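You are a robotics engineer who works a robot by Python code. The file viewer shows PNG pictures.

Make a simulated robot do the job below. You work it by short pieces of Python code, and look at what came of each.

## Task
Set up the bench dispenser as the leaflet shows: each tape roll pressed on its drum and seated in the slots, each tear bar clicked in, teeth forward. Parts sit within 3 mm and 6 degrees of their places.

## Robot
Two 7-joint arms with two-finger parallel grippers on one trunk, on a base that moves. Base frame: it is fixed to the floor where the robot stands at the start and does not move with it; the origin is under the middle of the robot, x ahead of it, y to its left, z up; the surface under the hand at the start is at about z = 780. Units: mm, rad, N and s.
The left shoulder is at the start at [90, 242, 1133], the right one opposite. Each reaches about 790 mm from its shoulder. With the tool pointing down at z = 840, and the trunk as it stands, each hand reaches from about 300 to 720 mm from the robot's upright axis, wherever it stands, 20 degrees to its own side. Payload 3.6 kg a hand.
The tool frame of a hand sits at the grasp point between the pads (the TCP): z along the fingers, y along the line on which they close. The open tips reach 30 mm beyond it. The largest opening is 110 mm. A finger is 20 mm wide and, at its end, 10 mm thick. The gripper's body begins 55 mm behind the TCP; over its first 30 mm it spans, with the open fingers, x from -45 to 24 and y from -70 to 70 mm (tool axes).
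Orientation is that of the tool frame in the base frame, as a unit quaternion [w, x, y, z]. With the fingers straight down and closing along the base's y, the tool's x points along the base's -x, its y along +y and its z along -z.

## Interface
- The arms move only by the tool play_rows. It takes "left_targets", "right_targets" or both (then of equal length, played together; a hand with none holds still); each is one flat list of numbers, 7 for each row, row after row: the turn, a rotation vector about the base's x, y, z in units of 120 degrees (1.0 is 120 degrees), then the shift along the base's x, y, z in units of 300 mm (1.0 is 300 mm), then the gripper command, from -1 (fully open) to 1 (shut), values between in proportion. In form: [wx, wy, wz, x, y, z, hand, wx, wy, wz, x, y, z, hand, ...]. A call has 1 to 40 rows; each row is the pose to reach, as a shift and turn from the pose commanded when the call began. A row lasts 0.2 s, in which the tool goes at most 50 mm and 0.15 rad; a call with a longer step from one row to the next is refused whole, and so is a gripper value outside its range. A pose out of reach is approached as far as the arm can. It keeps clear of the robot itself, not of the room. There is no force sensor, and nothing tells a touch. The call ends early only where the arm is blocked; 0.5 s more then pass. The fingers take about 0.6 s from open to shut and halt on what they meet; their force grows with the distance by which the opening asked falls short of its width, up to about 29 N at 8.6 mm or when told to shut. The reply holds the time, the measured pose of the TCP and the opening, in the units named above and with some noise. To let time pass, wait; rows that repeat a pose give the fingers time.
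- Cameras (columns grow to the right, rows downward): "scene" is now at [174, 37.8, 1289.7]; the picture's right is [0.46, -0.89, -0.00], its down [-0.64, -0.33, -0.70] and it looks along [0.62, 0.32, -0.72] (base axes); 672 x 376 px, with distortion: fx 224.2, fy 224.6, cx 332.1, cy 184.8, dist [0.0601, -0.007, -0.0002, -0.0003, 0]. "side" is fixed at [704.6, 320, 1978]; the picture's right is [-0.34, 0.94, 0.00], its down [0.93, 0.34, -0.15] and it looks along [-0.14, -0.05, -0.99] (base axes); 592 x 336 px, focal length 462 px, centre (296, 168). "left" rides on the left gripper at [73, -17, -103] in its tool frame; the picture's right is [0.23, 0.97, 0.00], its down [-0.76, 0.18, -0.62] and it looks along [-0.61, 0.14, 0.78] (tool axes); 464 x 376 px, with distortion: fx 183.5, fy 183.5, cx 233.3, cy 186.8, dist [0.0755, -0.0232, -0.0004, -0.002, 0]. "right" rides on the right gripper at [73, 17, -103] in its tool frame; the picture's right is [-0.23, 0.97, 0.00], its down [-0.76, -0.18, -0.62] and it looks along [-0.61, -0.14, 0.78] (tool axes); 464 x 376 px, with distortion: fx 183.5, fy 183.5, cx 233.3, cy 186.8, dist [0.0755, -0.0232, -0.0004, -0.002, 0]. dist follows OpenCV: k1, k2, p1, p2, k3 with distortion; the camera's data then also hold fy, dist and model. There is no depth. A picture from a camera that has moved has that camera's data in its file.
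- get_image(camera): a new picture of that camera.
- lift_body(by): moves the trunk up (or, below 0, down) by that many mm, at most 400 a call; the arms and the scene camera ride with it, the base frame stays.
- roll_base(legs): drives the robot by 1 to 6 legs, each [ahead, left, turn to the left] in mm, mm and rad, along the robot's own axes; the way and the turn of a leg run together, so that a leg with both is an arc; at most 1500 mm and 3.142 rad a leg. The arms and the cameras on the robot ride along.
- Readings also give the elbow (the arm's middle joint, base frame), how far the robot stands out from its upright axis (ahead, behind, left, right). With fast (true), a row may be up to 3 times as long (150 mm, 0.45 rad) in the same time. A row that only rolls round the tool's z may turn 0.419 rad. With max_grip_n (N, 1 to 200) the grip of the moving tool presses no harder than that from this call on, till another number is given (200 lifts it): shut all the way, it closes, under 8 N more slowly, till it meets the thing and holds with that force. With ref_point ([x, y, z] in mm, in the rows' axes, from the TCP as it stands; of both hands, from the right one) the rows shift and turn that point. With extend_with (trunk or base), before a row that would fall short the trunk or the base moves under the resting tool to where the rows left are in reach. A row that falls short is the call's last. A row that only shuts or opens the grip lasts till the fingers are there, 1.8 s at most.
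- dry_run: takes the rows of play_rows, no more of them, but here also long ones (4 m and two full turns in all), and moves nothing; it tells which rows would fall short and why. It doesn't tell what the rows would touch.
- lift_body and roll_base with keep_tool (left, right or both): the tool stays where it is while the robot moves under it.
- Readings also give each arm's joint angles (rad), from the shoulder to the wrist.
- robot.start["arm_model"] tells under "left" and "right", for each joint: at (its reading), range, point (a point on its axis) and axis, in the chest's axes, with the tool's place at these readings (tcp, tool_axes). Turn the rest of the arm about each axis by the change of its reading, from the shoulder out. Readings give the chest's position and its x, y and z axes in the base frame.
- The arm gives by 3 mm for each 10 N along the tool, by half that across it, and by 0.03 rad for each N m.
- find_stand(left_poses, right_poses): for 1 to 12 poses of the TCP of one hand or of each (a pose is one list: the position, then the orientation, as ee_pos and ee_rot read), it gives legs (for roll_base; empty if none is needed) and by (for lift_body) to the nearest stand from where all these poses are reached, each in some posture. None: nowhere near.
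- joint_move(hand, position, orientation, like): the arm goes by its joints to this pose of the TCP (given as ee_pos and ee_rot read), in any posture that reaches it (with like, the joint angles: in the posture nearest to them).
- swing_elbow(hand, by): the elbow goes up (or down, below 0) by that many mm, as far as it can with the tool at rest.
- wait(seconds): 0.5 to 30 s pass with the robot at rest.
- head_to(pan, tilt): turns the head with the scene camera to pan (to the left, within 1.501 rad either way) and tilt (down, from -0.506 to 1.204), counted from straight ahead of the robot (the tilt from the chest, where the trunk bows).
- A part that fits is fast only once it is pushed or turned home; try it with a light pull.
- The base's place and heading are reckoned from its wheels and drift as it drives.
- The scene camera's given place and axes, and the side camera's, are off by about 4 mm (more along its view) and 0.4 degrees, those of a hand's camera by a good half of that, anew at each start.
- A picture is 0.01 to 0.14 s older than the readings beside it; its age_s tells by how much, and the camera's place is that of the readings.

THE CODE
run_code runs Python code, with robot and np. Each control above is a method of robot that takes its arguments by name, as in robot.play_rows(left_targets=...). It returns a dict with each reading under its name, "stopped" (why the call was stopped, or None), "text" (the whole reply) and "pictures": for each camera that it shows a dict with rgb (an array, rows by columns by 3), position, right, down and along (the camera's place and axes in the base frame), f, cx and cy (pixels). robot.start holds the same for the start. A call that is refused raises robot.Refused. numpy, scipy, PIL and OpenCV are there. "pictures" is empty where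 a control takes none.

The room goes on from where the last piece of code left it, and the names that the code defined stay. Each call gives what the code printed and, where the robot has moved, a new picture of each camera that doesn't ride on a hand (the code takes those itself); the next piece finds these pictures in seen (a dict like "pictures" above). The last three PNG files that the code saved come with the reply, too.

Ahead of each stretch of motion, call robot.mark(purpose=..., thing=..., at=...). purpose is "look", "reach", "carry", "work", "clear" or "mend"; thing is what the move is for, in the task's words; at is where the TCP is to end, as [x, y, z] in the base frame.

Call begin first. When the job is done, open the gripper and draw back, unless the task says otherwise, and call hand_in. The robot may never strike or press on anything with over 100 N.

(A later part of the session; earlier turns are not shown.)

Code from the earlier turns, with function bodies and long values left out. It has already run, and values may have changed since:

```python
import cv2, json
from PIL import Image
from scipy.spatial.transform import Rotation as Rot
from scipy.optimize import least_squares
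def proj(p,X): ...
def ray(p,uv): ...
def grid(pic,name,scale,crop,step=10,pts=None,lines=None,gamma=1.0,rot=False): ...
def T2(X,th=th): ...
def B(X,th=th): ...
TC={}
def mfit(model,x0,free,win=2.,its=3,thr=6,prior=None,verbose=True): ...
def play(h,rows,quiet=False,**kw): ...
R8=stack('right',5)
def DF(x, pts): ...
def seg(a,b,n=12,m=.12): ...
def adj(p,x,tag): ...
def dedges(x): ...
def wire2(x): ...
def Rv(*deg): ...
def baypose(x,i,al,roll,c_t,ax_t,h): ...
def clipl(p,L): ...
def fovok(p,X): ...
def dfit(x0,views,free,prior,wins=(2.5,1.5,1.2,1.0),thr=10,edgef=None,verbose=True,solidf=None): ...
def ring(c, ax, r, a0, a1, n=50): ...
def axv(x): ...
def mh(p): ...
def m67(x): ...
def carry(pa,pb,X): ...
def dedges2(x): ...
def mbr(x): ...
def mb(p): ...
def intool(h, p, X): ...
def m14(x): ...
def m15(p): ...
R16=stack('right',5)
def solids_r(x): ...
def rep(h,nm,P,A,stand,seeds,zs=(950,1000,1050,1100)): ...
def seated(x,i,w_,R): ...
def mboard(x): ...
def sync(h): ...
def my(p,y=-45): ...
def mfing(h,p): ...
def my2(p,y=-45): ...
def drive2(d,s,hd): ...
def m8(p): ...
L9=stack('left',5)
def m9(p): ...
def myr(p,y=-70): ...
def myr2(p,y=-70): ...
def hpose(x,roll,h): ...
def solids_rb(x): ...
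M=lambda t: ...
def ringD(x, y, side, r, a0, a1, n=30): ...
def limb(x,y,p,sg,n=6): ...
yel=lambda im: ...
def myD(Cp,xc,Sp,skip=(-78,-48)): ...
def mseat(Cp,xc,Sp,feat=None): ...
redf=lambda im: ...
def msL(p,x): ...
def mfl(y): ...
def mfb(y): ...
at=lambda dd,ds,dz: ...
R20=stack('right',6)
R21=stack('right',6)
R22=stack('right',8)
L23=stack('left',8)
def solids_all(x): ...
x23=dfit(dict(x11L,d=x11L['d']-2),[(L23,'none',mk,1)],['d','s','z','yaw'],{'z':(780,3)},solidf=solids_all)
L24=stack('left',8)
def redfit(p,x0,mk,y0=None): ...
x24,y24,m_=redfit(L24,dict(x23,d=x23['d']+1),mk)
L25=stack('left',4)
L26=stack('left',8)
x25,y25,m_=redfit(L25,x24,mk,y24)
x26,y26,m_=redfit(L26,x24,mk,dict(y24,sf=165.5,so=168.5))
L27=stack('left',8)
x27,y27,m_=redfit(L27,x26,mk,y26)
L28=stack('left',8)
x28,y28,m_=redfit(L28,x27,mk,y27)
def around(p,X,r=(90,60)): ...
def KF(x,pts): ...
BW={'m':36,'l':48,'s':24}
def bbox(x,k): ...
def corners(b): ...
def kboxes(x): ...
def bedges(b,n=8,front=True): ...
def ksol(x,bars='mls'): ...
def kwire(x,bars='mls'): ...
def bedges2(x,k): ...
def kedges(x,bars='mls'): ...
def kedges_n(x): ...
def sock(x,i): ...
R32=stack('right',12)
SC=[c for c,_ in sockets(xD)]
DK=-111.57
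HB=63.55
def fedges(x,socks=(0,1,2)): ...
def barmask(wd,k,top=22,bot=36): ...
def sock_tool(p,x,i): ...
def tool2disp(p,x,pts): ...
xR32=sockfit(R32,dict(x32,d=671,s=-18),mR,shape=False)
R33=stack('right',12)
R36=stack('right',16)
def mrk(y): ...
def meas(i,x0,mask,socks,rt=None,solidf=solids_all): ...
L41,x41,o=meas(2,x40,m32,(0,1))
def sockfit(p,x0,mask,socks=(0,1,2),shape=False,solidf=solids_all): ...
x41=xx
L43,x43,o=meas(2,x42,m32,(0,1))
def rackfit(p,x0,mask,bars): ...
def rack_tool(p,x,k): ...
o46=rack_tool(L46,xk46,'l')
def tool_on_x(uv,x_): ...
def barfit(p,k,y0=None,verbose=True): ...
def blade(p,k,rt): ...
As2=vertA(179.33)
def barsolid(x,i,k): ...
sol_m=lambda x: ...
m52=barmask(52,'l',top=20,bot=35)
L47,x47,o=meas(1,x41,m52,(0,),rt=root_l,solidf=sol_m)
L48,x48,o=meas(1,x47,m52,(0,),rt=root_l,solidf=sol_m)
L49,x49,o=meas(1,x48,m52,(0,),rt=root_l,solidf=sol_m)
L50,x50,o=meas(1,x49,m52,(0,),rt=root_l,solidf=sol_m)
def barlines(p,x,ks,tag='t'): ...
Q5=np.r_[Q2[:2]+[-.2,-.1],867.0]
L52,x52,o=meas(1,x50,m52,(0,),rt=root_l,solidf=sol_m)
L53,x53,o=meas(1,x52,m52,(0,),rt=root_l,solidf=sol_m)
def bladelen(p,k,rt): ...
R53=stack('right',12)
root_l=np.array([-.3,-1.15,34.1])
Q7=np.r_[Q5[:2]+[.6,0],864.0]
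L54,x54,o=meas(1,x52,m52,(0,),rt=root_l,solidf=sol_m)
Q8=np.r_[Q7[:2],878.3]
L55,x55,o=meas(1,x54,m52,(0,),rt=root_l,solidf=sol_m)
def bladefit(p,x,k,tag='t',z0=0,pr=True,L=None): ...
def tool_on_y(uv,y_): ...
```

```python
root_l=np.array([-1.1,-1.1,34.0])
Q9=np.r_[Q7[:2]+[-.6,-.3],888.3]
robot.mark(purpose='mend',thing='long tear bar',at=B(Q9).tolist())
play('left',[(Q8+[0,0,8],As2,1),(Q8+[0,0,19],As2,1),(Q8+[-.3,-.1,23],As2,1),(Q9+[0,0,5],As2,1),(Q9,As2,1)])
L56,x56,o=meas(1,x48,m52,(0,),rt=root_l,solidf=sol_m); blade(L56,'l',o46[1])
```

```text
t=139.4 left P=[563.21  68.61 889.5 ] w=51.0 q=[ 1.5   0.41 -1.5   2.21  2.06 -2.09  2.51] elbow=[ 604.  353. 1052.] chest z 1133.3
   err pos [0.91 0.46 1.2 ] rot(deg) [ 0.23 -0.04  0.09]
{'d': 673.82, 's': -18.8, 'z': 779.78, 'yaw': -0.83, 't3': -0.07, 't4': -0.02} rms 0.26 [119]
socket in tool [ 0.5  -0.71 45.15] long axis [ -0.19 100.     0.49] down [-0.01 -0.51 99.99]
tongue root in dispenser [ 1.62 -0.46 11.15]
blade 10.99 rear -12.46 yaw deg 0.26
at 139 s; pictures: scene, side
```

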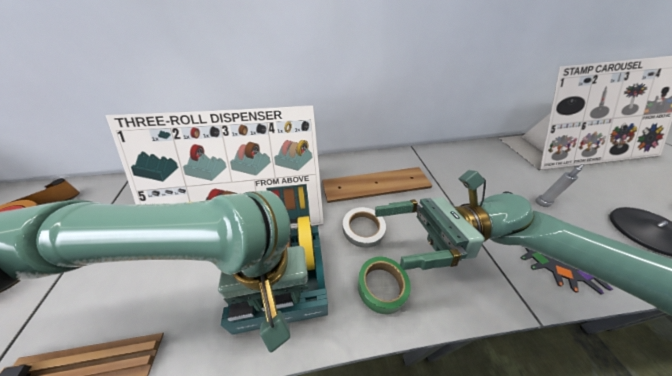

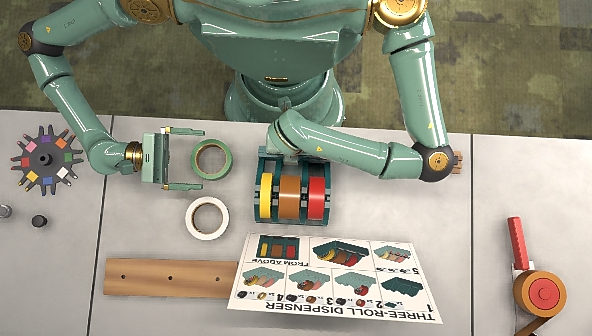

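```python
Q10=Q9+[-1.35,.3,-6]
play('left',[(Q9+[-1.35,.3,0],As2,1),(Q9+[-1.35,.3,-2.2],As2,1),(Q10,As2,1)])
L57,x57,o=meas(1,x49,m52,(0,),rt=root_l,solidf=sol_m); blade(L57,'l',o46[1])
```

```text
t=140.3 left P=[560.57  69.56 886.4 ] w=51.0 q=[ 1.5   0.41 -1.51  2.21  2.05 -2.09  2.51] elbow=[ 602.  353. 1053.] chest z 1135.0
   err pos [-0.38  1.11  4.1 ] rot(deg) [ 0.57 -0.09  0.21]
{'d': 673.55, 's': -18.16, 'z': 779.03, 'yaw': -0.7, 't3': -0.15, 't4': -0.05} rms 0.23 [119]
socket in tool [-1.31 -1.96 43.72] long axis [ -0.23 100.     0.88] down [  0.06  -0.9  100.  ]
tongue root in dispenser [-0.21  0.75  9.72]
blade 10.99 rear -12.46 yaw deg 0.25
at 140 s; pictures: scene, side
```

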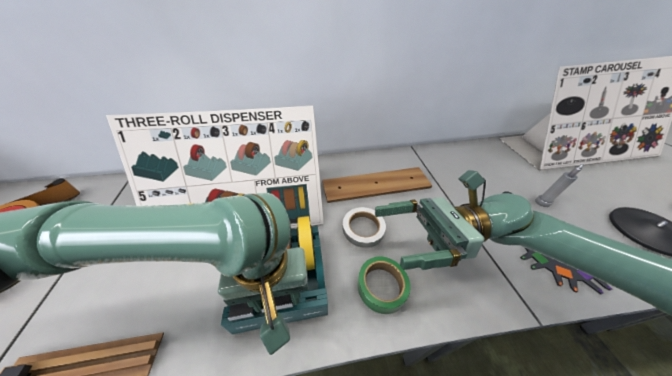

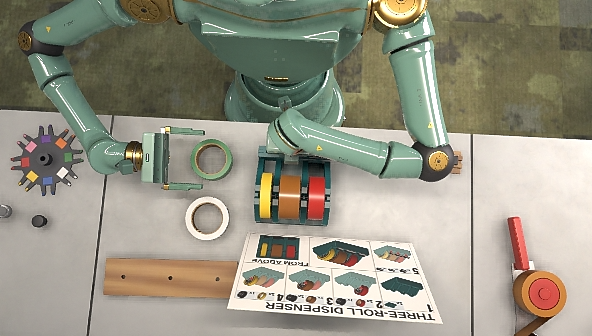

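```python
Q11=np.r_[Q10[:2]+[0.1,-.7],887.6]
play('left',[(Q11,As2,1)])
L58,x58,o=meas(1,x57,m52,(0,),rt=root_l,solidf=sol_m)
```

```text
t=140.7 left P=[561.53  68.62 887.3 ] w=51.0 q=[ 1.5   0.41 -1.5   2.22  2.05 -2.08  2.51] elbow=[ 600.  354. 1051.] chest z 1134.8
   err pos [ 0.48  0.87 -0.3 ] rot(deg) [0.36 0.06 0.21]
{'d': 674.5, 's': -18.79, 'z': 778.46, 'yaw': -0.7, 't3': -0.07, 't4': -0.01} rms 0.22 [120]
socket in tool [-0.68 -1.98 44.22] long axis [ -0.07 100.     0.38] down [  0.08  -0.4  100.  ]
tongue root in dispenser [ 0.44  0.81 10.21]
at 141 s; pictures: scene, side
```

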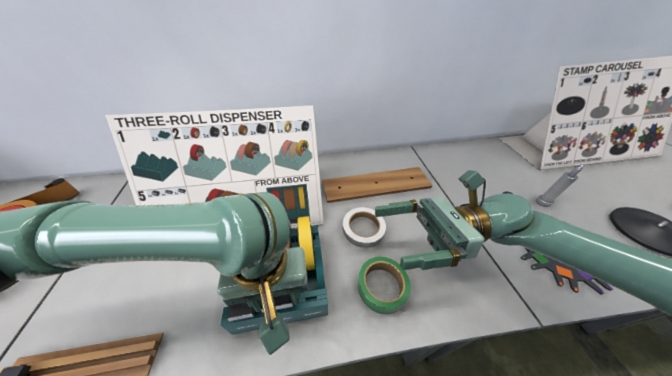

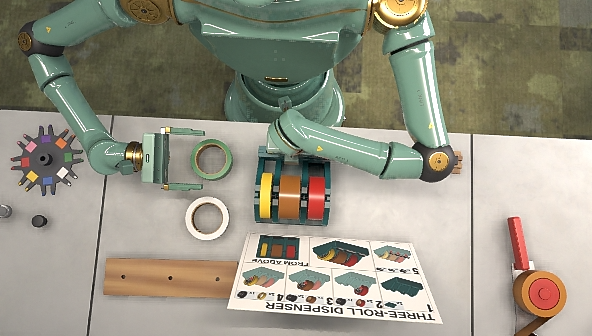

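```python
Q12=Q11+[-.2,-.8,0]
play('left',[(Q12,As2,1)])
L59,x59,o=meas(1,x58,m52,(0,),rt=root_l,solidf=sol_m)
```

```text
t=141.2 left P=[560.47  67.59 888.6 ] w=51.0 q=[ 1.5   0.41 -1.5   2.21  2.05 -2.08  2.51] elbow=[ 601.  355. 1054.] chest z 1135.0
   err pos [-0.38  0.64  1.  ] rot(deg) [0.36 0.06 0.21]
{'d': 673.44, 's': -18.81, 'z': 777.97, 'yaw': -0.7, 't3': -0.06, 't4': -0.0} rms 0.23 [115]
socket in tool [-0.94 -0.34 45.05] long axis [-0.13 99.99  0.28] down [  0.02  -0.32 100.  ]
tongue root in dispenser [ 0.17 -0.83 11.05]
at 141 s; pictures: scene, side
```

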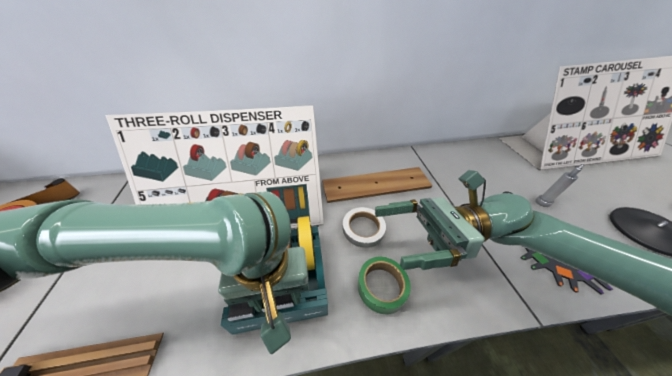

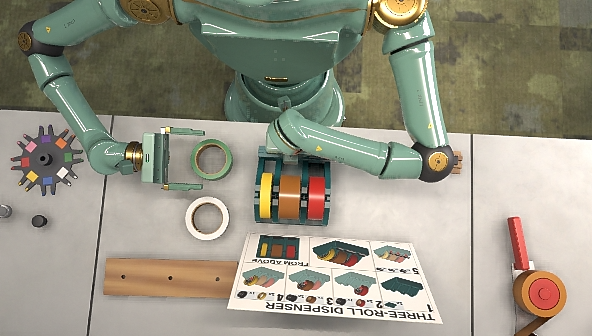

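```python
Q13=Q12+[0,.55,-4.5]
play('left',[(Q12+[0,.55,-1.5],As2,1),(Q13,As2,1)])
L60,x60,o=meas(1,x59,m52,(0,),rt=root_l,solidf=sol_m)
```

```text
t=142.1 left P=[560.41  67.72 885.2 ] w=51.0 q=[ 1.49  0.41 -1.51  2.22  2.04 -2.08  2.51] elbow=[ 603.  354. 1050.] chest z 1135.0
   err pos [-0.44  0.22  2.1 ] rot(deg) [ 0.34 -0.05  0.21]
{'d': 673.91, 's': -18.46, 'z': 778.91, 'yaw': -0.77, 't3': -0.03, 't4': -0.05} rms 0.23 [116]
socket in tool [-1.37 -0.82 41.74] long axis [ -0.08 100.     0.36] down [  0.17  -0.39 100.  ]
tongue root in dispenser [-0.27 -0.34  7.73]
at 142 s; pictures: scene, side
```

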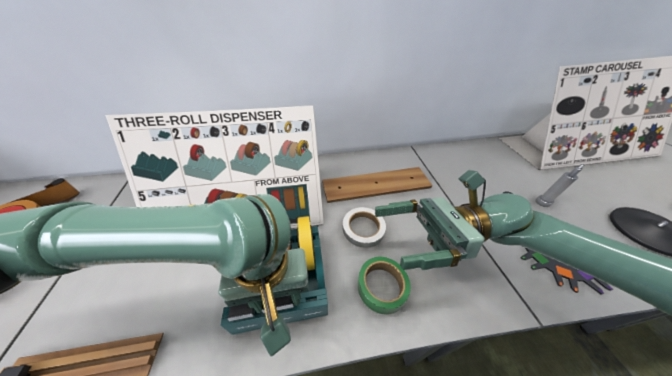

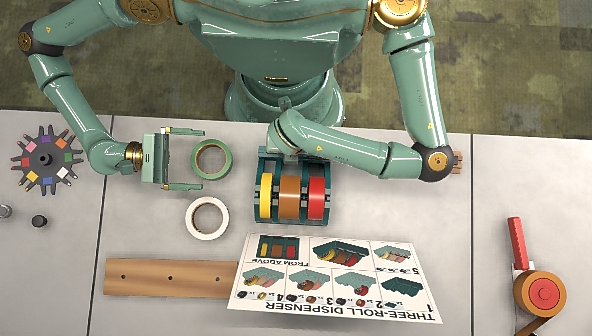

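```python
xy=Q13[:2]+[.15,.3]
robot.mark(purpose='work',thing='long tear bar',at=B(np.r_[xy,876.6]).tolist())
play('left',[(np.r_[xy,z_],As2,1) for z_ in(879,875.5,873,870.8)])
L61,x61,o=meas(1,x54,m52,(0,),rt=root_l,solidf=sol_m); barlines(L61,x61,'lm'); blade(L61,'l',o46[1]); bladefit(L61,x61,'l');
```

```text
t=143.2 left P=[561.25  68.71 876.8 ] w=51.0 q=[ 1.46  0.41 -1.5   2.21  2.01 -2.1   2.51] elbow=[ 599.  352. 1040.] chest z 1134.5
   err pos [0.25 0.91 6.  ] rot(deg) [ 0.15 -0.49  0.09]
{'d': 673.88, 's': -18.48, 'z': 778.59, 'yaw': -0.78, 't3': -0.06, 't4': -0.06} rms 0.18 [95]
socket in tool [-1.05 -0.89 34.12] long axis [ -0.09 100.     0.11] down [  0.97  -0.13 100.  ]
tongue root in dispenser [ 0.06 -0.23  0.1 ]
l {'bf': -12.35, 'hk': 11.06}
m {'bf': -12.37, 'hk': 10.41}
blade 10.9 rear -12.48 yaw deg 0.23
   l {'d': -0.88, 's': -0.05, 'z': 1.09, 'yw': -0.1}
at 143 s; pictures: scene, side
```

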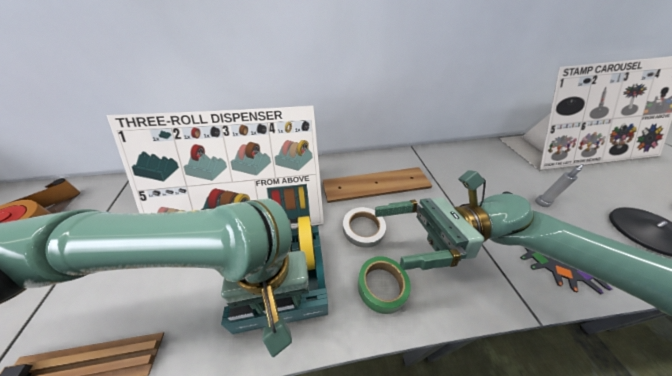

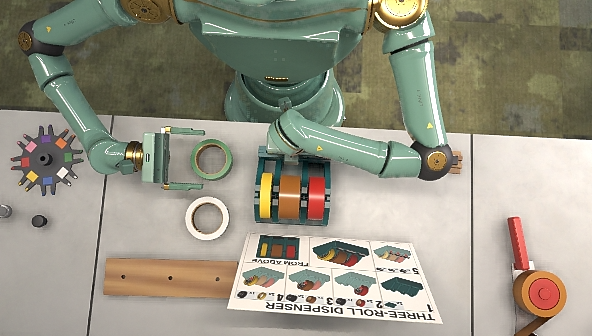

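```python
xy2=xy+[.4,.2]; Q14=np.r_[xy2,877.4]
robot.mark(purpose='work',thing='long tear bar',at=B(Q14).tolist())
play('left',[(np.r_[xy2,874.5],As2,1),(Q14,As2,1)])
L62,x62,o=meas(1,x61,m52,(0,),rt=root_l,solidf=sol_m); barlines(L62,x62,'lm'); bladefit(L62,x62,'l');
print(np.abs(L62['rgb']-L61['rgb'])[100:200,120:350].mean())
```

```text
t=143.8 left P=[561.25  68.71 876.8 ] w=51.0 q=[ 1.46  0.41 -1.5   2.22  2.01 -2.1   2.51] elbow=[ 603.  354. 1045.] chest z 1134.0
   err pos [-0.15  0.71 -0.6 ] rot(deg) [ 0.06 -0.36  0.09]
{'d': 673.87, 's': -18.51, 'z': 778.54, 'yaw': -0.77, 't3': -0.07, 't4': -0.06} rms 0.17 [95]
socket in tool [-1.08 -0.93 34.16] long axis [ -0.1  100.     0.09] down [  0.95  -0.11 100.  ]
tongue root in dispenser [ 0.02 -0.19  0.13]
l {'bf': -12.35, 'hk': 11.05}
m {'bf': -12.4, 'hk': 10.42}
   l {'d': -0.94, 's': -0.0, 'z': 1.2, 'yw': -0.06}
1.0848391304347826
at 144 s; pictures: scene, side
```

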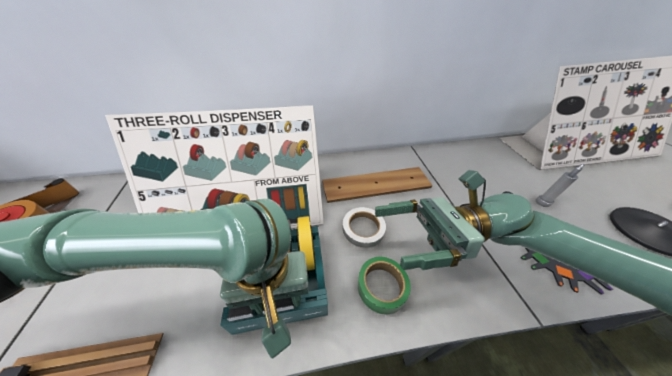

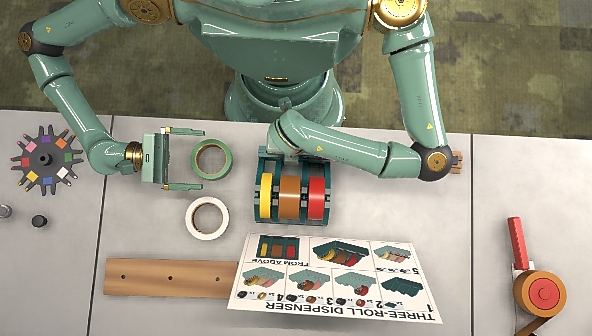

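```python
def circfit(p,x,s0,so0,tag=None,show=None):
    z0=dict(rx=0,rz=0)
    def m1(y): return [(p,ringD(x,dict(z0,**y),0,52.3,-88,88,70))]
    def m2(y): return [(p,ringD(x,dict(z0,**y),0,41.6,-75,-52,12)),(p,ringD(x,dict(z0,**y),0,41.6,-50,50,30)),(p,ringD(x,dict(z0,**y),0,41.6,52,75,12))]
    def m3(y): return [(p,ringD(x,dict(z0,**y),0,34.1,-55,55,40))]
    out=[]
    for m,s_ in((m1,s0),(m2,so0),(m3,so0)):
        out.append(mfit(m,dict(d=0,s=s_,z=72),['d','s','z'],win=1.8,its=4,thr=4))
    if show: grid(p,show,6,(140,90,330,220),step=20,gamma=.7,lines=[c[1] for m,y in zip((m1,m2,m3),out) for c in m(y)])
    return out
for nm,p_,x_,s0,so0,sh in (('L24 loose',L24,x24,163,168,'a.png'),('L25 gripped',L25,x25,163,168,None),('L26',L26,x26,166.3,168.9,None),('L27',L27,x27,166.5,169,None),('L28 released',L28,x28,166.2,168.8,'b.png')):
    print(nm); circfit(p_,x_,s0,so0,show=sh)
```

```text
L24 loose
{'d': (-0.3, 0.1), 's': (162.46, 0.18), 'z': (71.46, 0.2)} rms 0.32 67
{'d': (-0.67, 0.27), 's': (168.51, 0.42), 'z': (73.66, 0.59)} rms 0.4 48
{'d': (-0.16, 0.25), 's': (167.68, 0.62), 'z': (71.46, 1.0)} rms 0.21 39
L25 gripped
{'d': (0.38, 0.13), 's': (162.71, 0.23), 'z': (71.74, 0.25)} rms 0.36 68
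{'d': (-0.3, 0.31), 's': (168.59, 0.46), 'z': (73.75, 0.66)} rms 0.42 48
{'d': (0.28, 0.16), 's': (167.74, 0.39), 'z': (71.47, 0.63)} rms 0.13 38
L26
{'d': (0.35, 0.14), 's': (166.44, 0.27), 'z': (72.16, 0.3)} rms 0.43 67
{'d': (0.16, 0.1), 's': (167.59, 0.26), 'z': (73.47, 0.33)} rms 0.25 54
{'d': (0.46, 0.16), 's': (168.26, 0.42), 'z': (71.04, 0.64)} rms 0.13 39
L27
{'d': (0.18, 0.12), 's': (166.66, 0.24), 'z': (72.11, 0.26)} rms 0.39 65
{'d': (0.04, 0.09), 's': (167.87, 0.24), 'z': (73.52, 0.29)} rms 0.23 54
{'d': (0.27, 0.17), 's': (168.9, 0.45), 'z': (71.76, 0.68)} rms 0.14 39
L28 released
{'d': (-0.3, 0.14), 's': (166.25, 0.26), 'z': (72.04, 0.29)} rms 0.37 67
{'d': (-0.36, 0.07), 's': (167.53, 0.18), 'z': (73.48, 0.23)} rms 0.18 54
{'d': (-0.14, 0.16), 's': (168.41, 0.41), 'z': (71.36, 0.64)} rms 0.13 39
at 144 s; pictures: a.png, b.png
```

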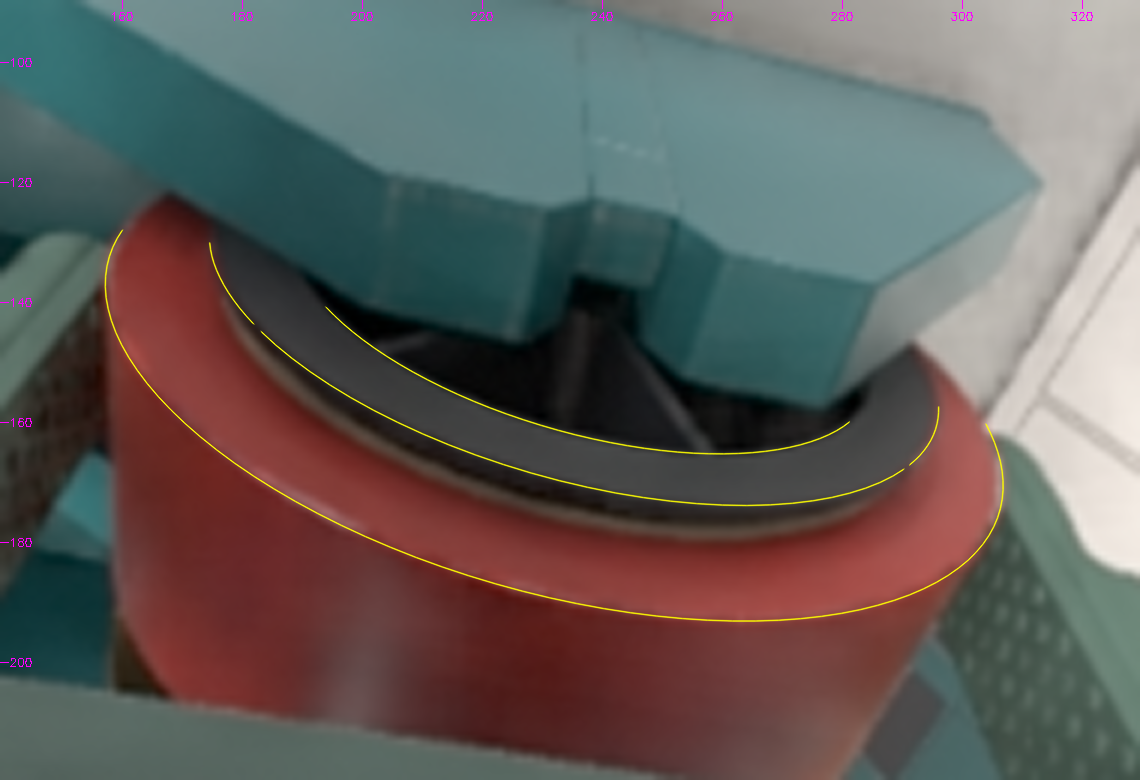

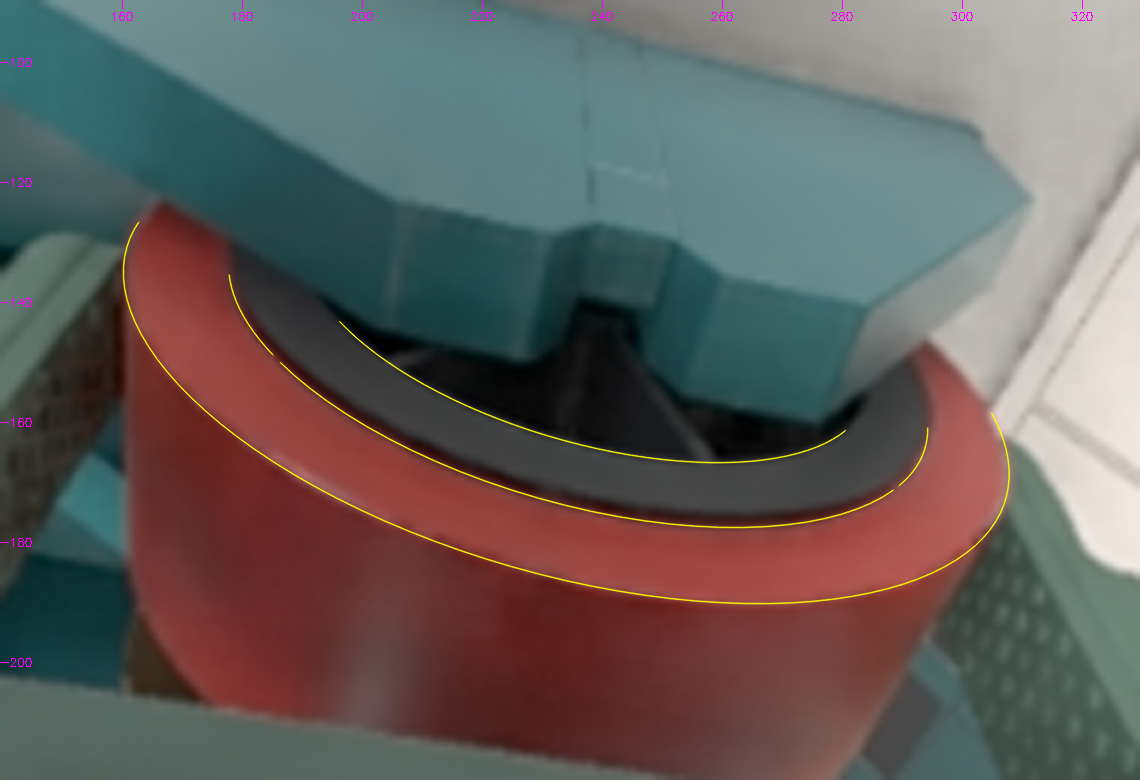

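```python
def silfit(p,x,tag):
    pa=adj(p,x,tag); out={}
    for nm,s_,R_ in (('red L',166.2,52.4),('brown L',109.4,53.6),('yellow L',41.1,55.4)):
        def m(y): return [(pa,ringD(x,dict(rx=0,rz=0,d=0,s=s_,z=y['z']),0,R_,-42,12,40))]
        y=mfit(m,dict(z=72),['z'],win=1.5,its=3,verbose=False); out[nm]=round(float(y['z']),2)
    return out
for nm,p_ in (('R22 before',R22),('R32',R32),('R33',R33),('R36',R36),('R53',R53)):
    p2=dict(p_); p2.update({k:R32[k] for k in('position','right','down','along')})
    print(nm,silfit(p2,xR32,'t'))
Ra=adj(R32,xR32,'t')
ls=[ringD(xR32,dict(rx=0,rz=0,d=0,s=s_,z=72),0,R_,-42,12,40) for s_,R_ in((166.2,52.4),(109.4,53.6),(41.1,55.4))]
grid(Ra,'a.png',12,(250,80,330,135),step=10,lines=ls)
grid(R22,'b.png',12,(250,80,330,135),step=10)
print(T2(R32['position']))
```

```text
R22 before {'red L': 68.84, 'brown L': 69.91, 'yellow L': 70.45}
R32 {'red L': 70.92, 'brown L': 70.86, 'yellow L': 71.07}
R33 {'red L': 70.93, 'brown L': 70.92, 'yellow L': 71.16}
R36 {'red L': 70.65, 'brown L': 70.57, 'yellow L': 70.74}
R53 {'red L': 70.62, 'brown L': 70.55, 'yellow L': 70.74}
[ 633.68 -264.17 1016.9 ]
at 144 s; pictures: a.png, b.png
```

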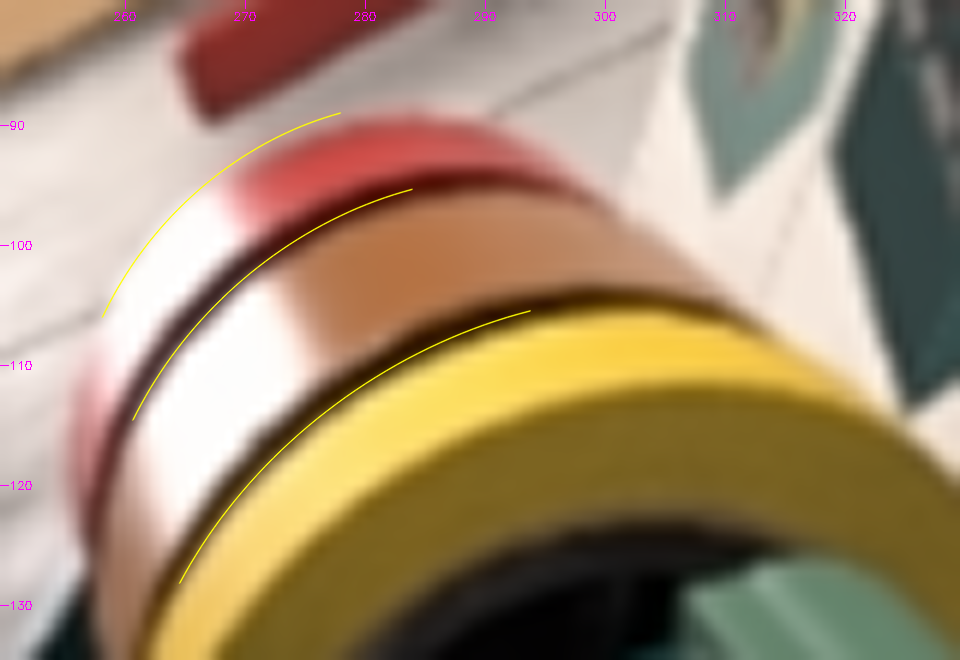

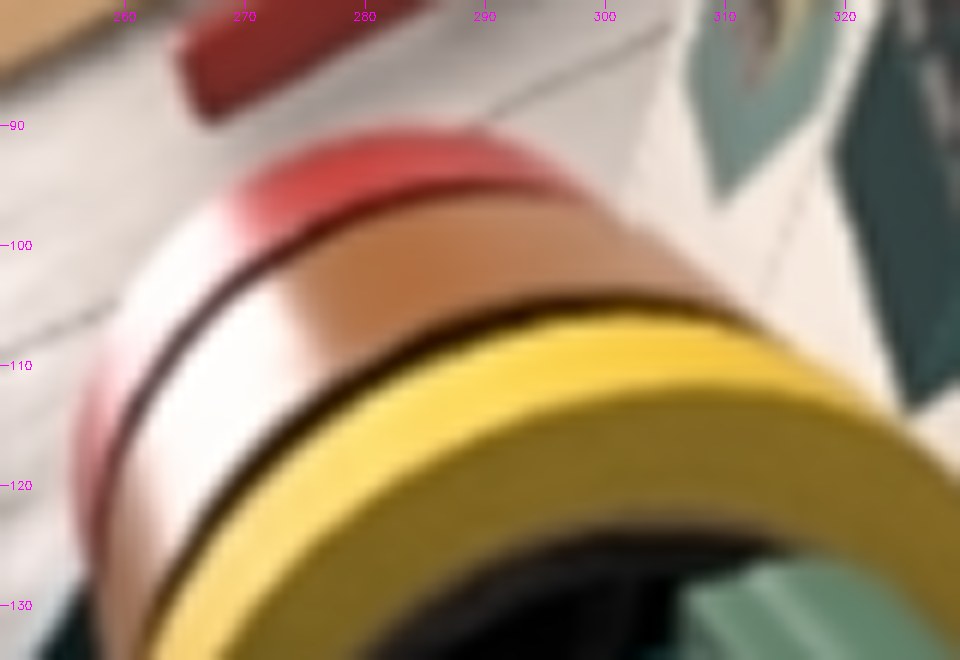

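```python
from scipy.ndimage import map_coordinates
def pshift(pa,pb,box_,only=None):
    x0,y0,x1,y1=box_; yy,xx=np.mgrid[y0:y1,x0:x1].astype(float); A=pa['rgb'][y0:y1,x0:x1]
    def f(v):
        dx,dy=(0,v[1]) if only=='y' else v[:2]
        Bm=np.stack([map_coordinates(pb['rgb'][...,k],[yy+dy,xx+dx],order=3,mode='nearest') for k in range(3)],-1)
        return np.r_[((Bm*v[2:5]+v[5:8])-A).ravel(),1e-3*v[0]]
    s=least_squares(f,[0,0,1,1,1,0,0,0]); return s.x[:2].round(2)
P_={'stick':((262,78,286,91),None),'leaflet':((305,78,322,98),None),'block':((226,178,250,212),None),'wall':((278,138,306,160),None),'redtop':((277,87,289,93),'y'),'red right':((281,92,292,95),'y'),'brownL':((282,94,294,99),'y'),'brownR':((295,100,306,104),'y'),'yellowL':((295,104,306,109),'y'),'yellowR':((298,109,312,115),'y'),'core':((298,118,312,127),'y')}
for nm,(b_,o_) in P_.items(): print(nm,[pshift(R22,p_,b_,o_) for p_ in (R32,R33,R36,R53)])
# sensitivity of the red top outline
def topy(s_,z_,R_=52.4):
    q=proj(Ra,ringD(xR32,dict(rx=0,rz=0,d=0,s=s_,z=z_),0,R_,-30,70,400)); return np.interp(283,q[:,0],q[:,1])
print('per mm s',topy(167,72)-topy(166,72),'per mm z',topy(166,73)-topy(166,72))
```

```text
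stick [array([ 0.21, -0.22]), array([ 0.1 , -0.26]), array([ 0.24, -0.21]), array([ 0.17, -0.14])]
leaflet [array([ 0.01, -0.1 ]), array([-0.03, -0.15]), array([ 0.09, -0.03]), array([-0.01,  0.02])]
block [array([-0.23, -0.3 ]), array([-0.25, -0.33]), array([-0.17, -0.14]), array([-0.2 , -0.26])]
wall [array([-0.49, -0.21]), array([-0.54, -0.24]), array([-0.18, -0.12]), array([-0.3 , -0.11])]
redtop [array([ 0.  , -0.85]), array([ 0.  , -0.95]), array([ 0.  , -0.76]), array([ 0. , -0.7])]
red right [array([ 0.  , -0.97]), array([ 0., -1.]), array([ 0.  , -0.88]), array([ 0.  , -0.83])]
brownL [array([ 0.  , -0.64]), array([ 0.  , -0.68]), array([ 0.  , -0.52]), array([ 0.  , -0.47])]
brownR [array([ 0.  , -0.22]), array([ 0.  , -0.24]), array([ 0.  , -0.05]), array([ 0.  , -0.02])]
yellowL [array([ 0.  , -0.38]), array([ 0.  , -0.43]), array([ 0.  , -0.14]), array([ 0.  , -0.09])]
yellowR [array([ 0.  , -0.29]), array([ 0.  , -0.33]), array([ 0.  , -0.13]), array([ 0.  , -0.07])]
core [array([ 0.  , -0.49]), array([ 0.  , -0.57]), array([ 0.  , -0.23]), array([ 0.  , -0.18])]
per mm s -0.11510407298290204 per mm z -0.535241213493407
at 144 s; pictures: none, as the robot has not moved
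```

```python
pics=[(k,v) for k,v in globals().items() if isinstance(v,dict) and 'rgb' in v and 'position' in v and v['rgb'].shape[1]==464 and k[0] in 'LR' and len(k)<=4]
pics=[(k,v) for k,v in pics if not (k[1:].isdigit() and int(k[1:])>=23)]
print([(k,T2(v['position']).round().astype(int).tolist()) for k,v in pics])
th_=[]
for k,v in pics:
    im=cv2.resize(v['rgb'].clip(0,255).astype(np.uint8),(232,188),interpolation=cv2.INTER_AREA).copy(); cv2.putText(im,k,(4,180),0,.7,(255,0,255),2); th_.append(im)
while len(th_)%6: th_.append(np.zeros_like(th_[0]))
Image.fromarray(np.vstack([np.hstack(th_[i:i+6]) for i in range(0,len(th_),6)])).save('a.png')
```

```text
[('Lp', [326, 214, 1147]), ('Rp', [385, -86, 1246]), ('R2', [532, 19, 1246]), ('L2', [390, 288, 1147]), ('R3', [656, -303, 1034]), ('R4', [702, -316, 934]), ('R5', [703, -315, 935]), ('R6', [825, -354, 994]), ('R7', [826, -352, 949]), ('R8', [827, -353, 973]), ('R9', [661, -4, 989]), ('R10', [657, -10, 954]), ('R11', [659, -11, 908]), ('R12', [526, -339, 992]), ('R13', [539, -330, 938]), ('R14', [845, -145, 1008]), ('R15', [839, -148, 952]), ('R16', [841, -148, 978]), ('R17', [658, -67, 988]), ('R18', [657, -69, 960]), ('R19', [658, -68, 955]), ('R20', [703, -115, 940]), ('L3', [477, 290, 1147]), ('L4', [769, 518, 962]), ('L5', [795, 492, 918]), ('L6', [551, 325, 1086]), ('L7', [641, 95, 1085]), ('L8', [805, -201, 970]), ('L9', [807, -196, 930]), ('L10', [605, 102, 1081]), ('R21', [702, -116, 939]), ('R22', [633, -263, 1018]), ('L11', [507, 350, 1081]), ('L20', [507, 350, 1081]), ('L22', [506, 350, 1081]), ('L31a', [475, 317, 931]), ('Ra', [634, -264, 1017]), ('La', [487, 116, 1008])]
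at 144 s; pictures: a.png
```

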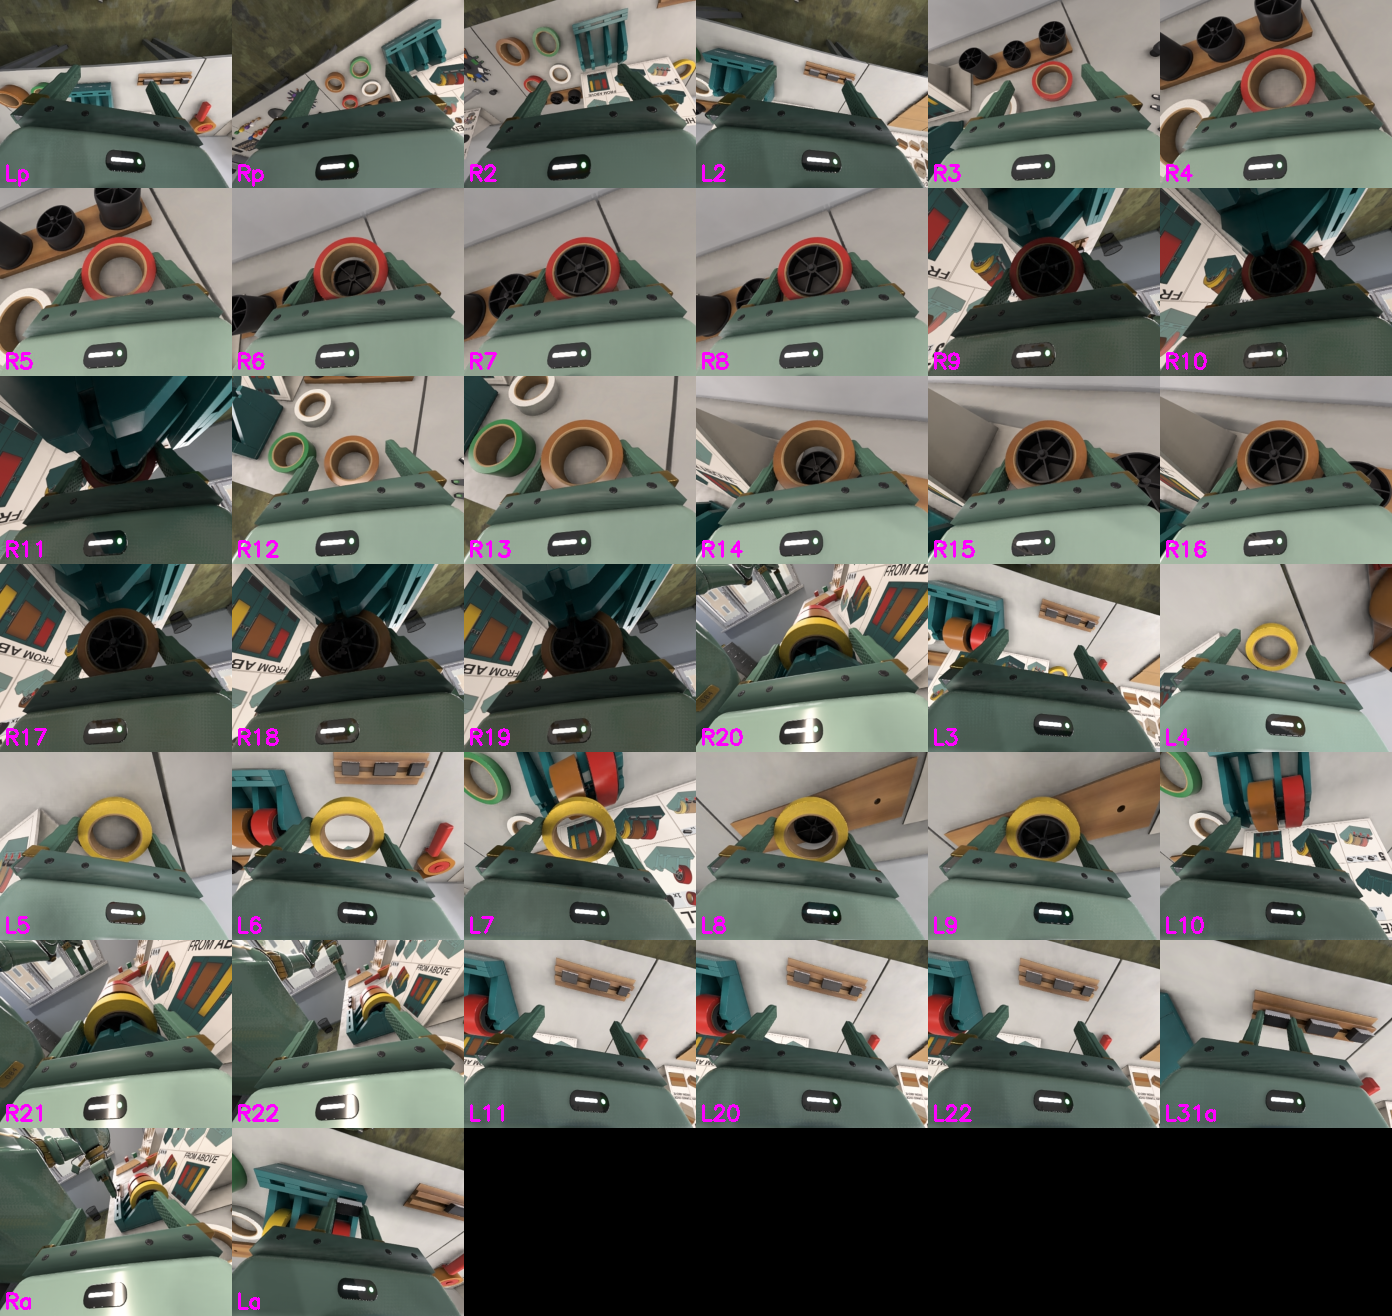

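```python
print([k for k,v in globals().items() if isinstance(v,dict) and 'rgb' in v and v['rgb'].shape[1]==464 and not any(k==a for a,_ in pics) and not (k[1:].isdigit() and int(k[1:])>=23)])
a=[]
for p_,c_ in ((R8,(150,85,330,235)),(R16,(150,80,330,230)),(L9,(140,80,320,230))):
    grid(p_,'t.png',4,c_,step=20,gamma=.7); a.append(np.array(Image.open('t.png')))
Image.fromarray(np.hstack(a[:2])).save('a.png'); Image.fromarray(a[2]).save('b.png')
for nm,b_ in {'roll top':(225,115,255,124),'core':(228,138,256,146),'rim':(228,148,256,156),'wall':(240,158,275,180)}.items(): print(nm,pshift(R20,R21,b_,'y' if nm!='wall' else None))
```

```text
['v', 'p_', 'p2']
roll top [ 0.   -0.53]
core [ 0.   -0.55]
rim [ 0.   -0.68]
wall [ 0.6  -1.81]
at 144 s; pictures: t.png, a.png, b.png
```

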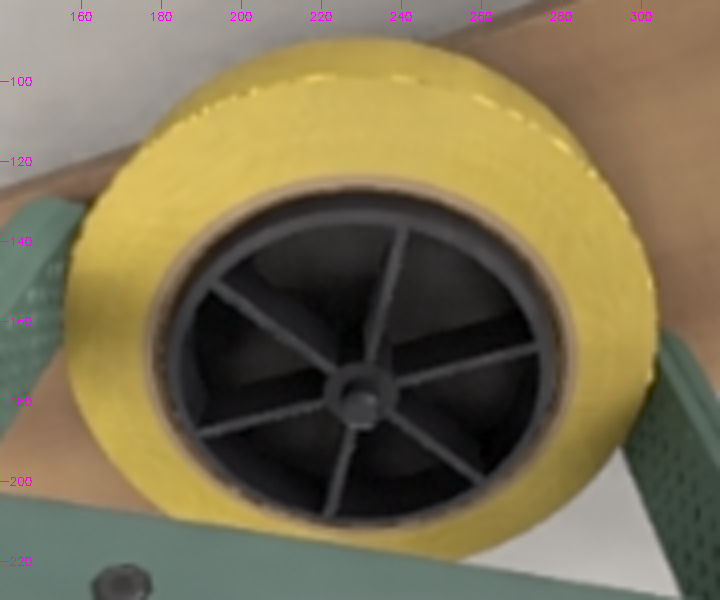

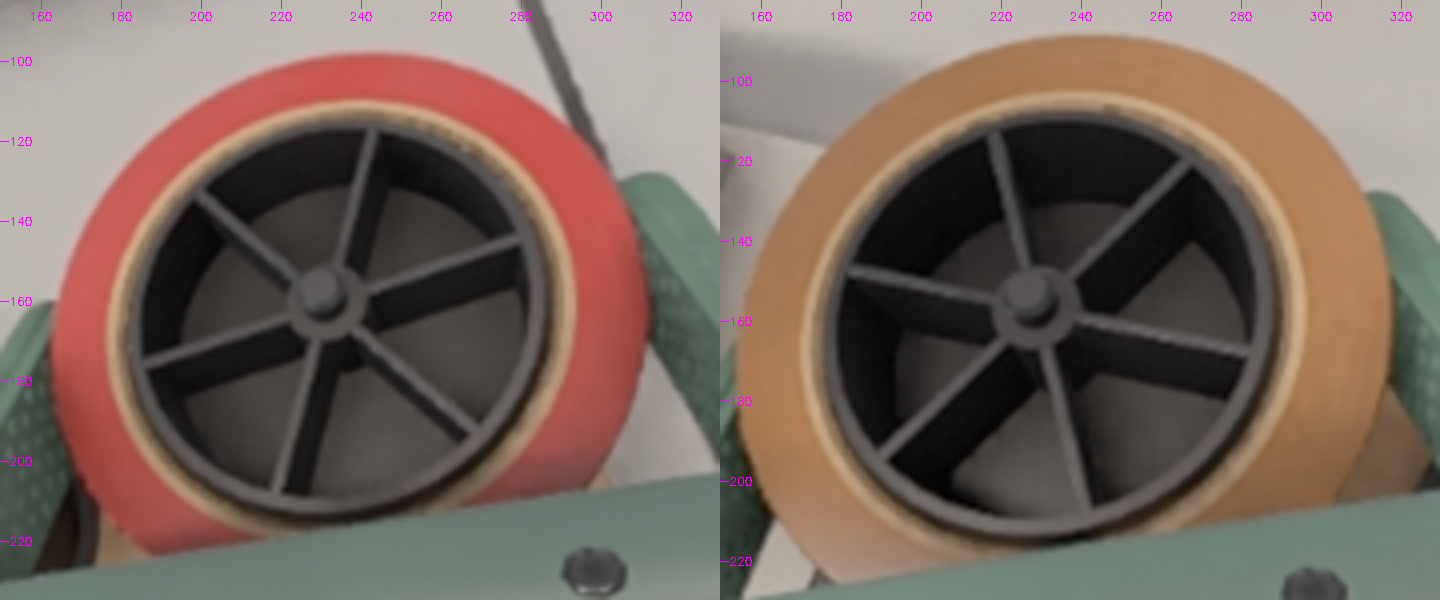

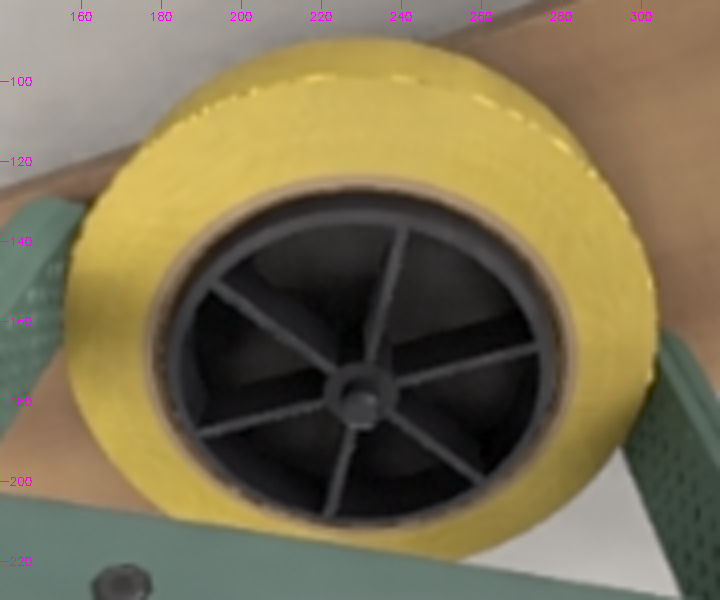

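```python
def facefit(p,core_pts,R0,tilt0,arcs):
    t=dict(p); t.update(position=np.zeros(3),right=np.array([1.,0,0]),down=np.array([0,1.,0]),along=np.array([0,0,1.]))
    def circ(y,r,a0,a1,n=50):
        Rm=Rot.from_rotvec([y['rx'],y['ry'],0]).as_matrix(); a=np.radians(np.linspace(a0,a1,n))
        return np.array([y['x'],y['y'],y['z']])+np.c_[r*np.sin(a),-r*np.cos(a),0*a]@Rm.T
    def f(v):
        y=dict(zip(['x','y','z','rx','ry'],v)); q=proj(t,circ(y,41,0,360,1500)); return [np.linalg.norm(q-c,axis=1).min() for c in core_pts]+[(v[3]-tilt0[0])*3,(v[4]-tilt0[1])*3]
    v=least_squares(f,[0,-14,130,*tilt0]).x; y=dict(zip(['x','y','z','rx','ry'],v)); y['R']=R0
    m=lambda y:[(t,circ(y,41,-135,135,80))]+[(t,circ(y,y['R'],a,b)) for a,b in arcs]
    y=mfit(m,y,['x','y','z','rx','ry','R'],win=1.6,its=5,thr=5)
    grid(t,'t.png',3.5,(145,80,330,235),step=0,gamma=.7,lines=[c[1] for c in m(y)]); return y,np.array(Image.open('t.png'))
yr_,i1=facefit(R8,[(176.5,168),(240,109.3),(293.5,160),(195,127),(277,123),(192,205),(277,199)],51.5,(0,0.1),[(-120,110)])
yb_,i2=facefit(R16,[(169.8,170),(238,102.3),(296,155),(190,122),(280,118),(185,203),(281,195)],52.5,(0,0.1),[(-120,110)])
yy_,i3=facefit(L9,[(175.7,168),(230,123.5),(283.7,170),(192,136),(268,137),(188,198),(270,199)],55,(-.5,0),[(-120,-55),(55,120)])
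Image.fromarray(np.hstack([i1,i2,i3])).save('a.png')
```

```text
{'x': (-1.18, 0.07), 'y': (-17.98, 0.12), 'z': (127.6, 0.14), 'rx': (-0.28, 0.0), 'ry': (0.19, 0.0), 'R': (51.42, 0.08)} rms 0.21 129
{'x': (-2.75, 0.05), 'y': (-18.94, 0.09), 'z': (118.54, 0.09), 'rx': (-0.27, 0.0), 'ry': (0.19, 0.0), 'R': (52.51, 0.05)} rms 0.15 129
{'x': (-2.47, 0.22), 'y': (-20.66, 0.33), 'z': (142.21, 0.57), 'rx': (-0.53, 0.01), 'ry': (-0.03, 0.01), 'R': (53.93, 0.27)} rms 0.41 105
at 144 s; pictures: t.png, a.png
```

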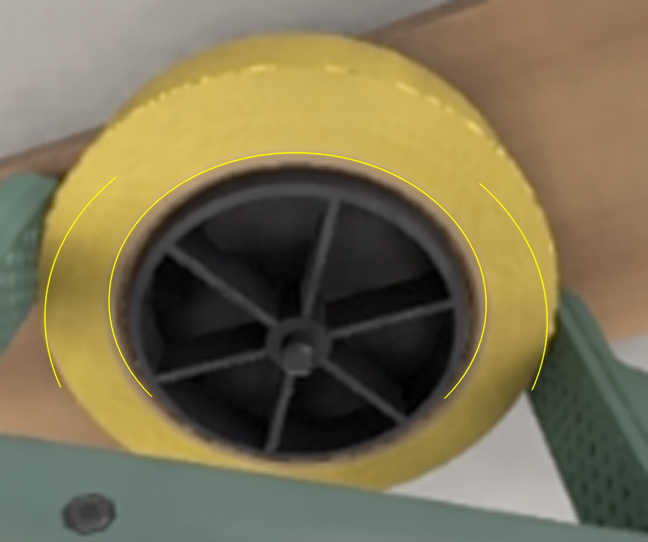

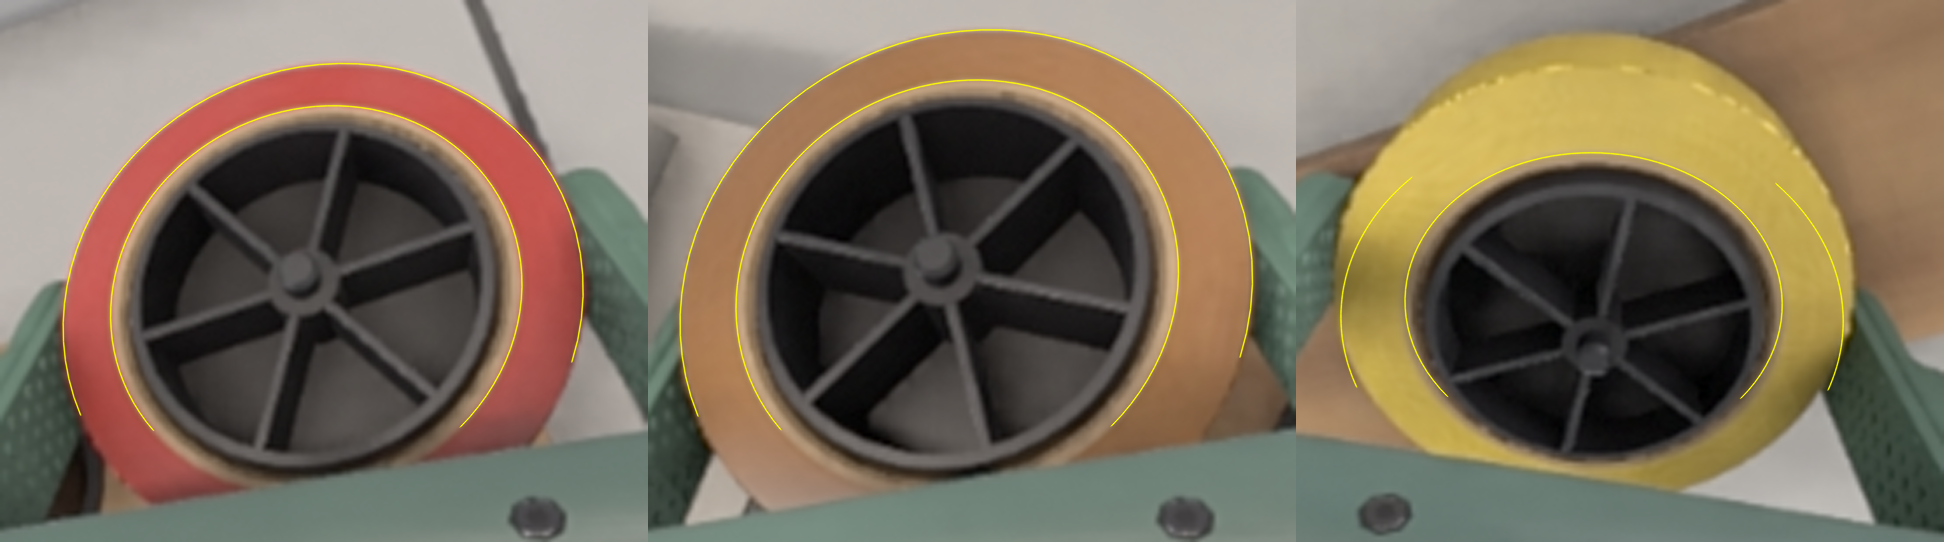

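```python
def silfit2(p,x,tag):
    pa=adj(p,x,tag); out={}
    for nm,s_,R_,sg in (('red R',130.25,52.35,0),('brown R',60.55,53.45,0),('yellow R',17.05,55.15,0)):
        def m(y): return [(pa,ringD(x,dict(rx=0,rz=0,d=0,s=s_,z=y['z']),0,R_,0,30,30))]
        y=mfit(m,dict(z=70.8),['z'],win=.9,its=3,verbose=False); out[nm]=round(float(y['z']),2)
    return out
for nm,p_ in (('R22 before',R22),('R32',R32),('R33',R33),('R36',R36),('R53',R53)):
    p2=dict(p_); p2.update({k:R32[k] for k in('position','right','down','along')})
    print(nm,silfit2(p2,xR32,'t'))
ls=[ringD(xR32,dict(rx=0,rz=0,d=0,s=s_,z=71),0,R_,0,30,40) for s_,R_ in((130.25,52.35),(60.55,53.45),(17.05,55.15))]
grid(Ra,'a.png',12,(250,80,330,135),step=10,lines=ls)
# L23: brown and (then loose) red, from the left
for nm,s_,w_,R_,arc in (('red',144.5,36,52.35,(-80,80)),('brown',84.6,48,53.45,(-50,50))):
    def m(y):
        yy=dict(y,rx=0,rz=0,R=R_)
        return [(L23,ringD(x23,yy,w_/2,R_,*arc)),(L23,ringD(x23,yy,-w_/2,R_,-40,50)),(L23,limb(x23,yy,L23,-1,12)),(L23,limb(x23,yy,L23,1,12))]
    print(nm); y_=mfit(m,dict(d=0,s=s_,z=72),['d','s','z'],win=1.5,its=4,thr=4)
def m(y): return [(L23,ringD(x23,dict(rx=0,rz=0,d=y['d'],s=y['s'],z=72),0,42.4,-40,35))]
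mfit(m,dict(d=0,s=108.6),['d','s'],win=1.5,its=4,thr=4)
grid(L23,'b.png',9,(165,140,285,225),step=10,gamma=.55)
```

```text
R22 before {'red R': 70.8, 'brown R': 69.15, 'yellow R': 70.8}
R32 {'red R': 69.75, 'brown R': 69.74, 'yellow R': 69.5}
R33 {'red R': 69.83, 'brown R': 69.78, 'yellow R': 69.57}
R36 {'red R': 69.49, 'brown R': 69.43, 'yellow R': 69.27}
R53 {'red R': 69.41, 'brown R': 69.35, 'yellow R': 69.18}
red
{'d': (-0.61, 0.21), 's': (144.69, 0.57), 'z': (71.11, 0.81)} rms 0.45 78
brown
{'d': (0.1, 0.18), 's': (84.89, 0.6), 'z': (71.28, 0.63)} rms 0.34 81
{'d': (0.29, 0.15), 's': (109.39, 0.05)} rms 0.09 28
at 144 s; pictures: a.png, b.png
```

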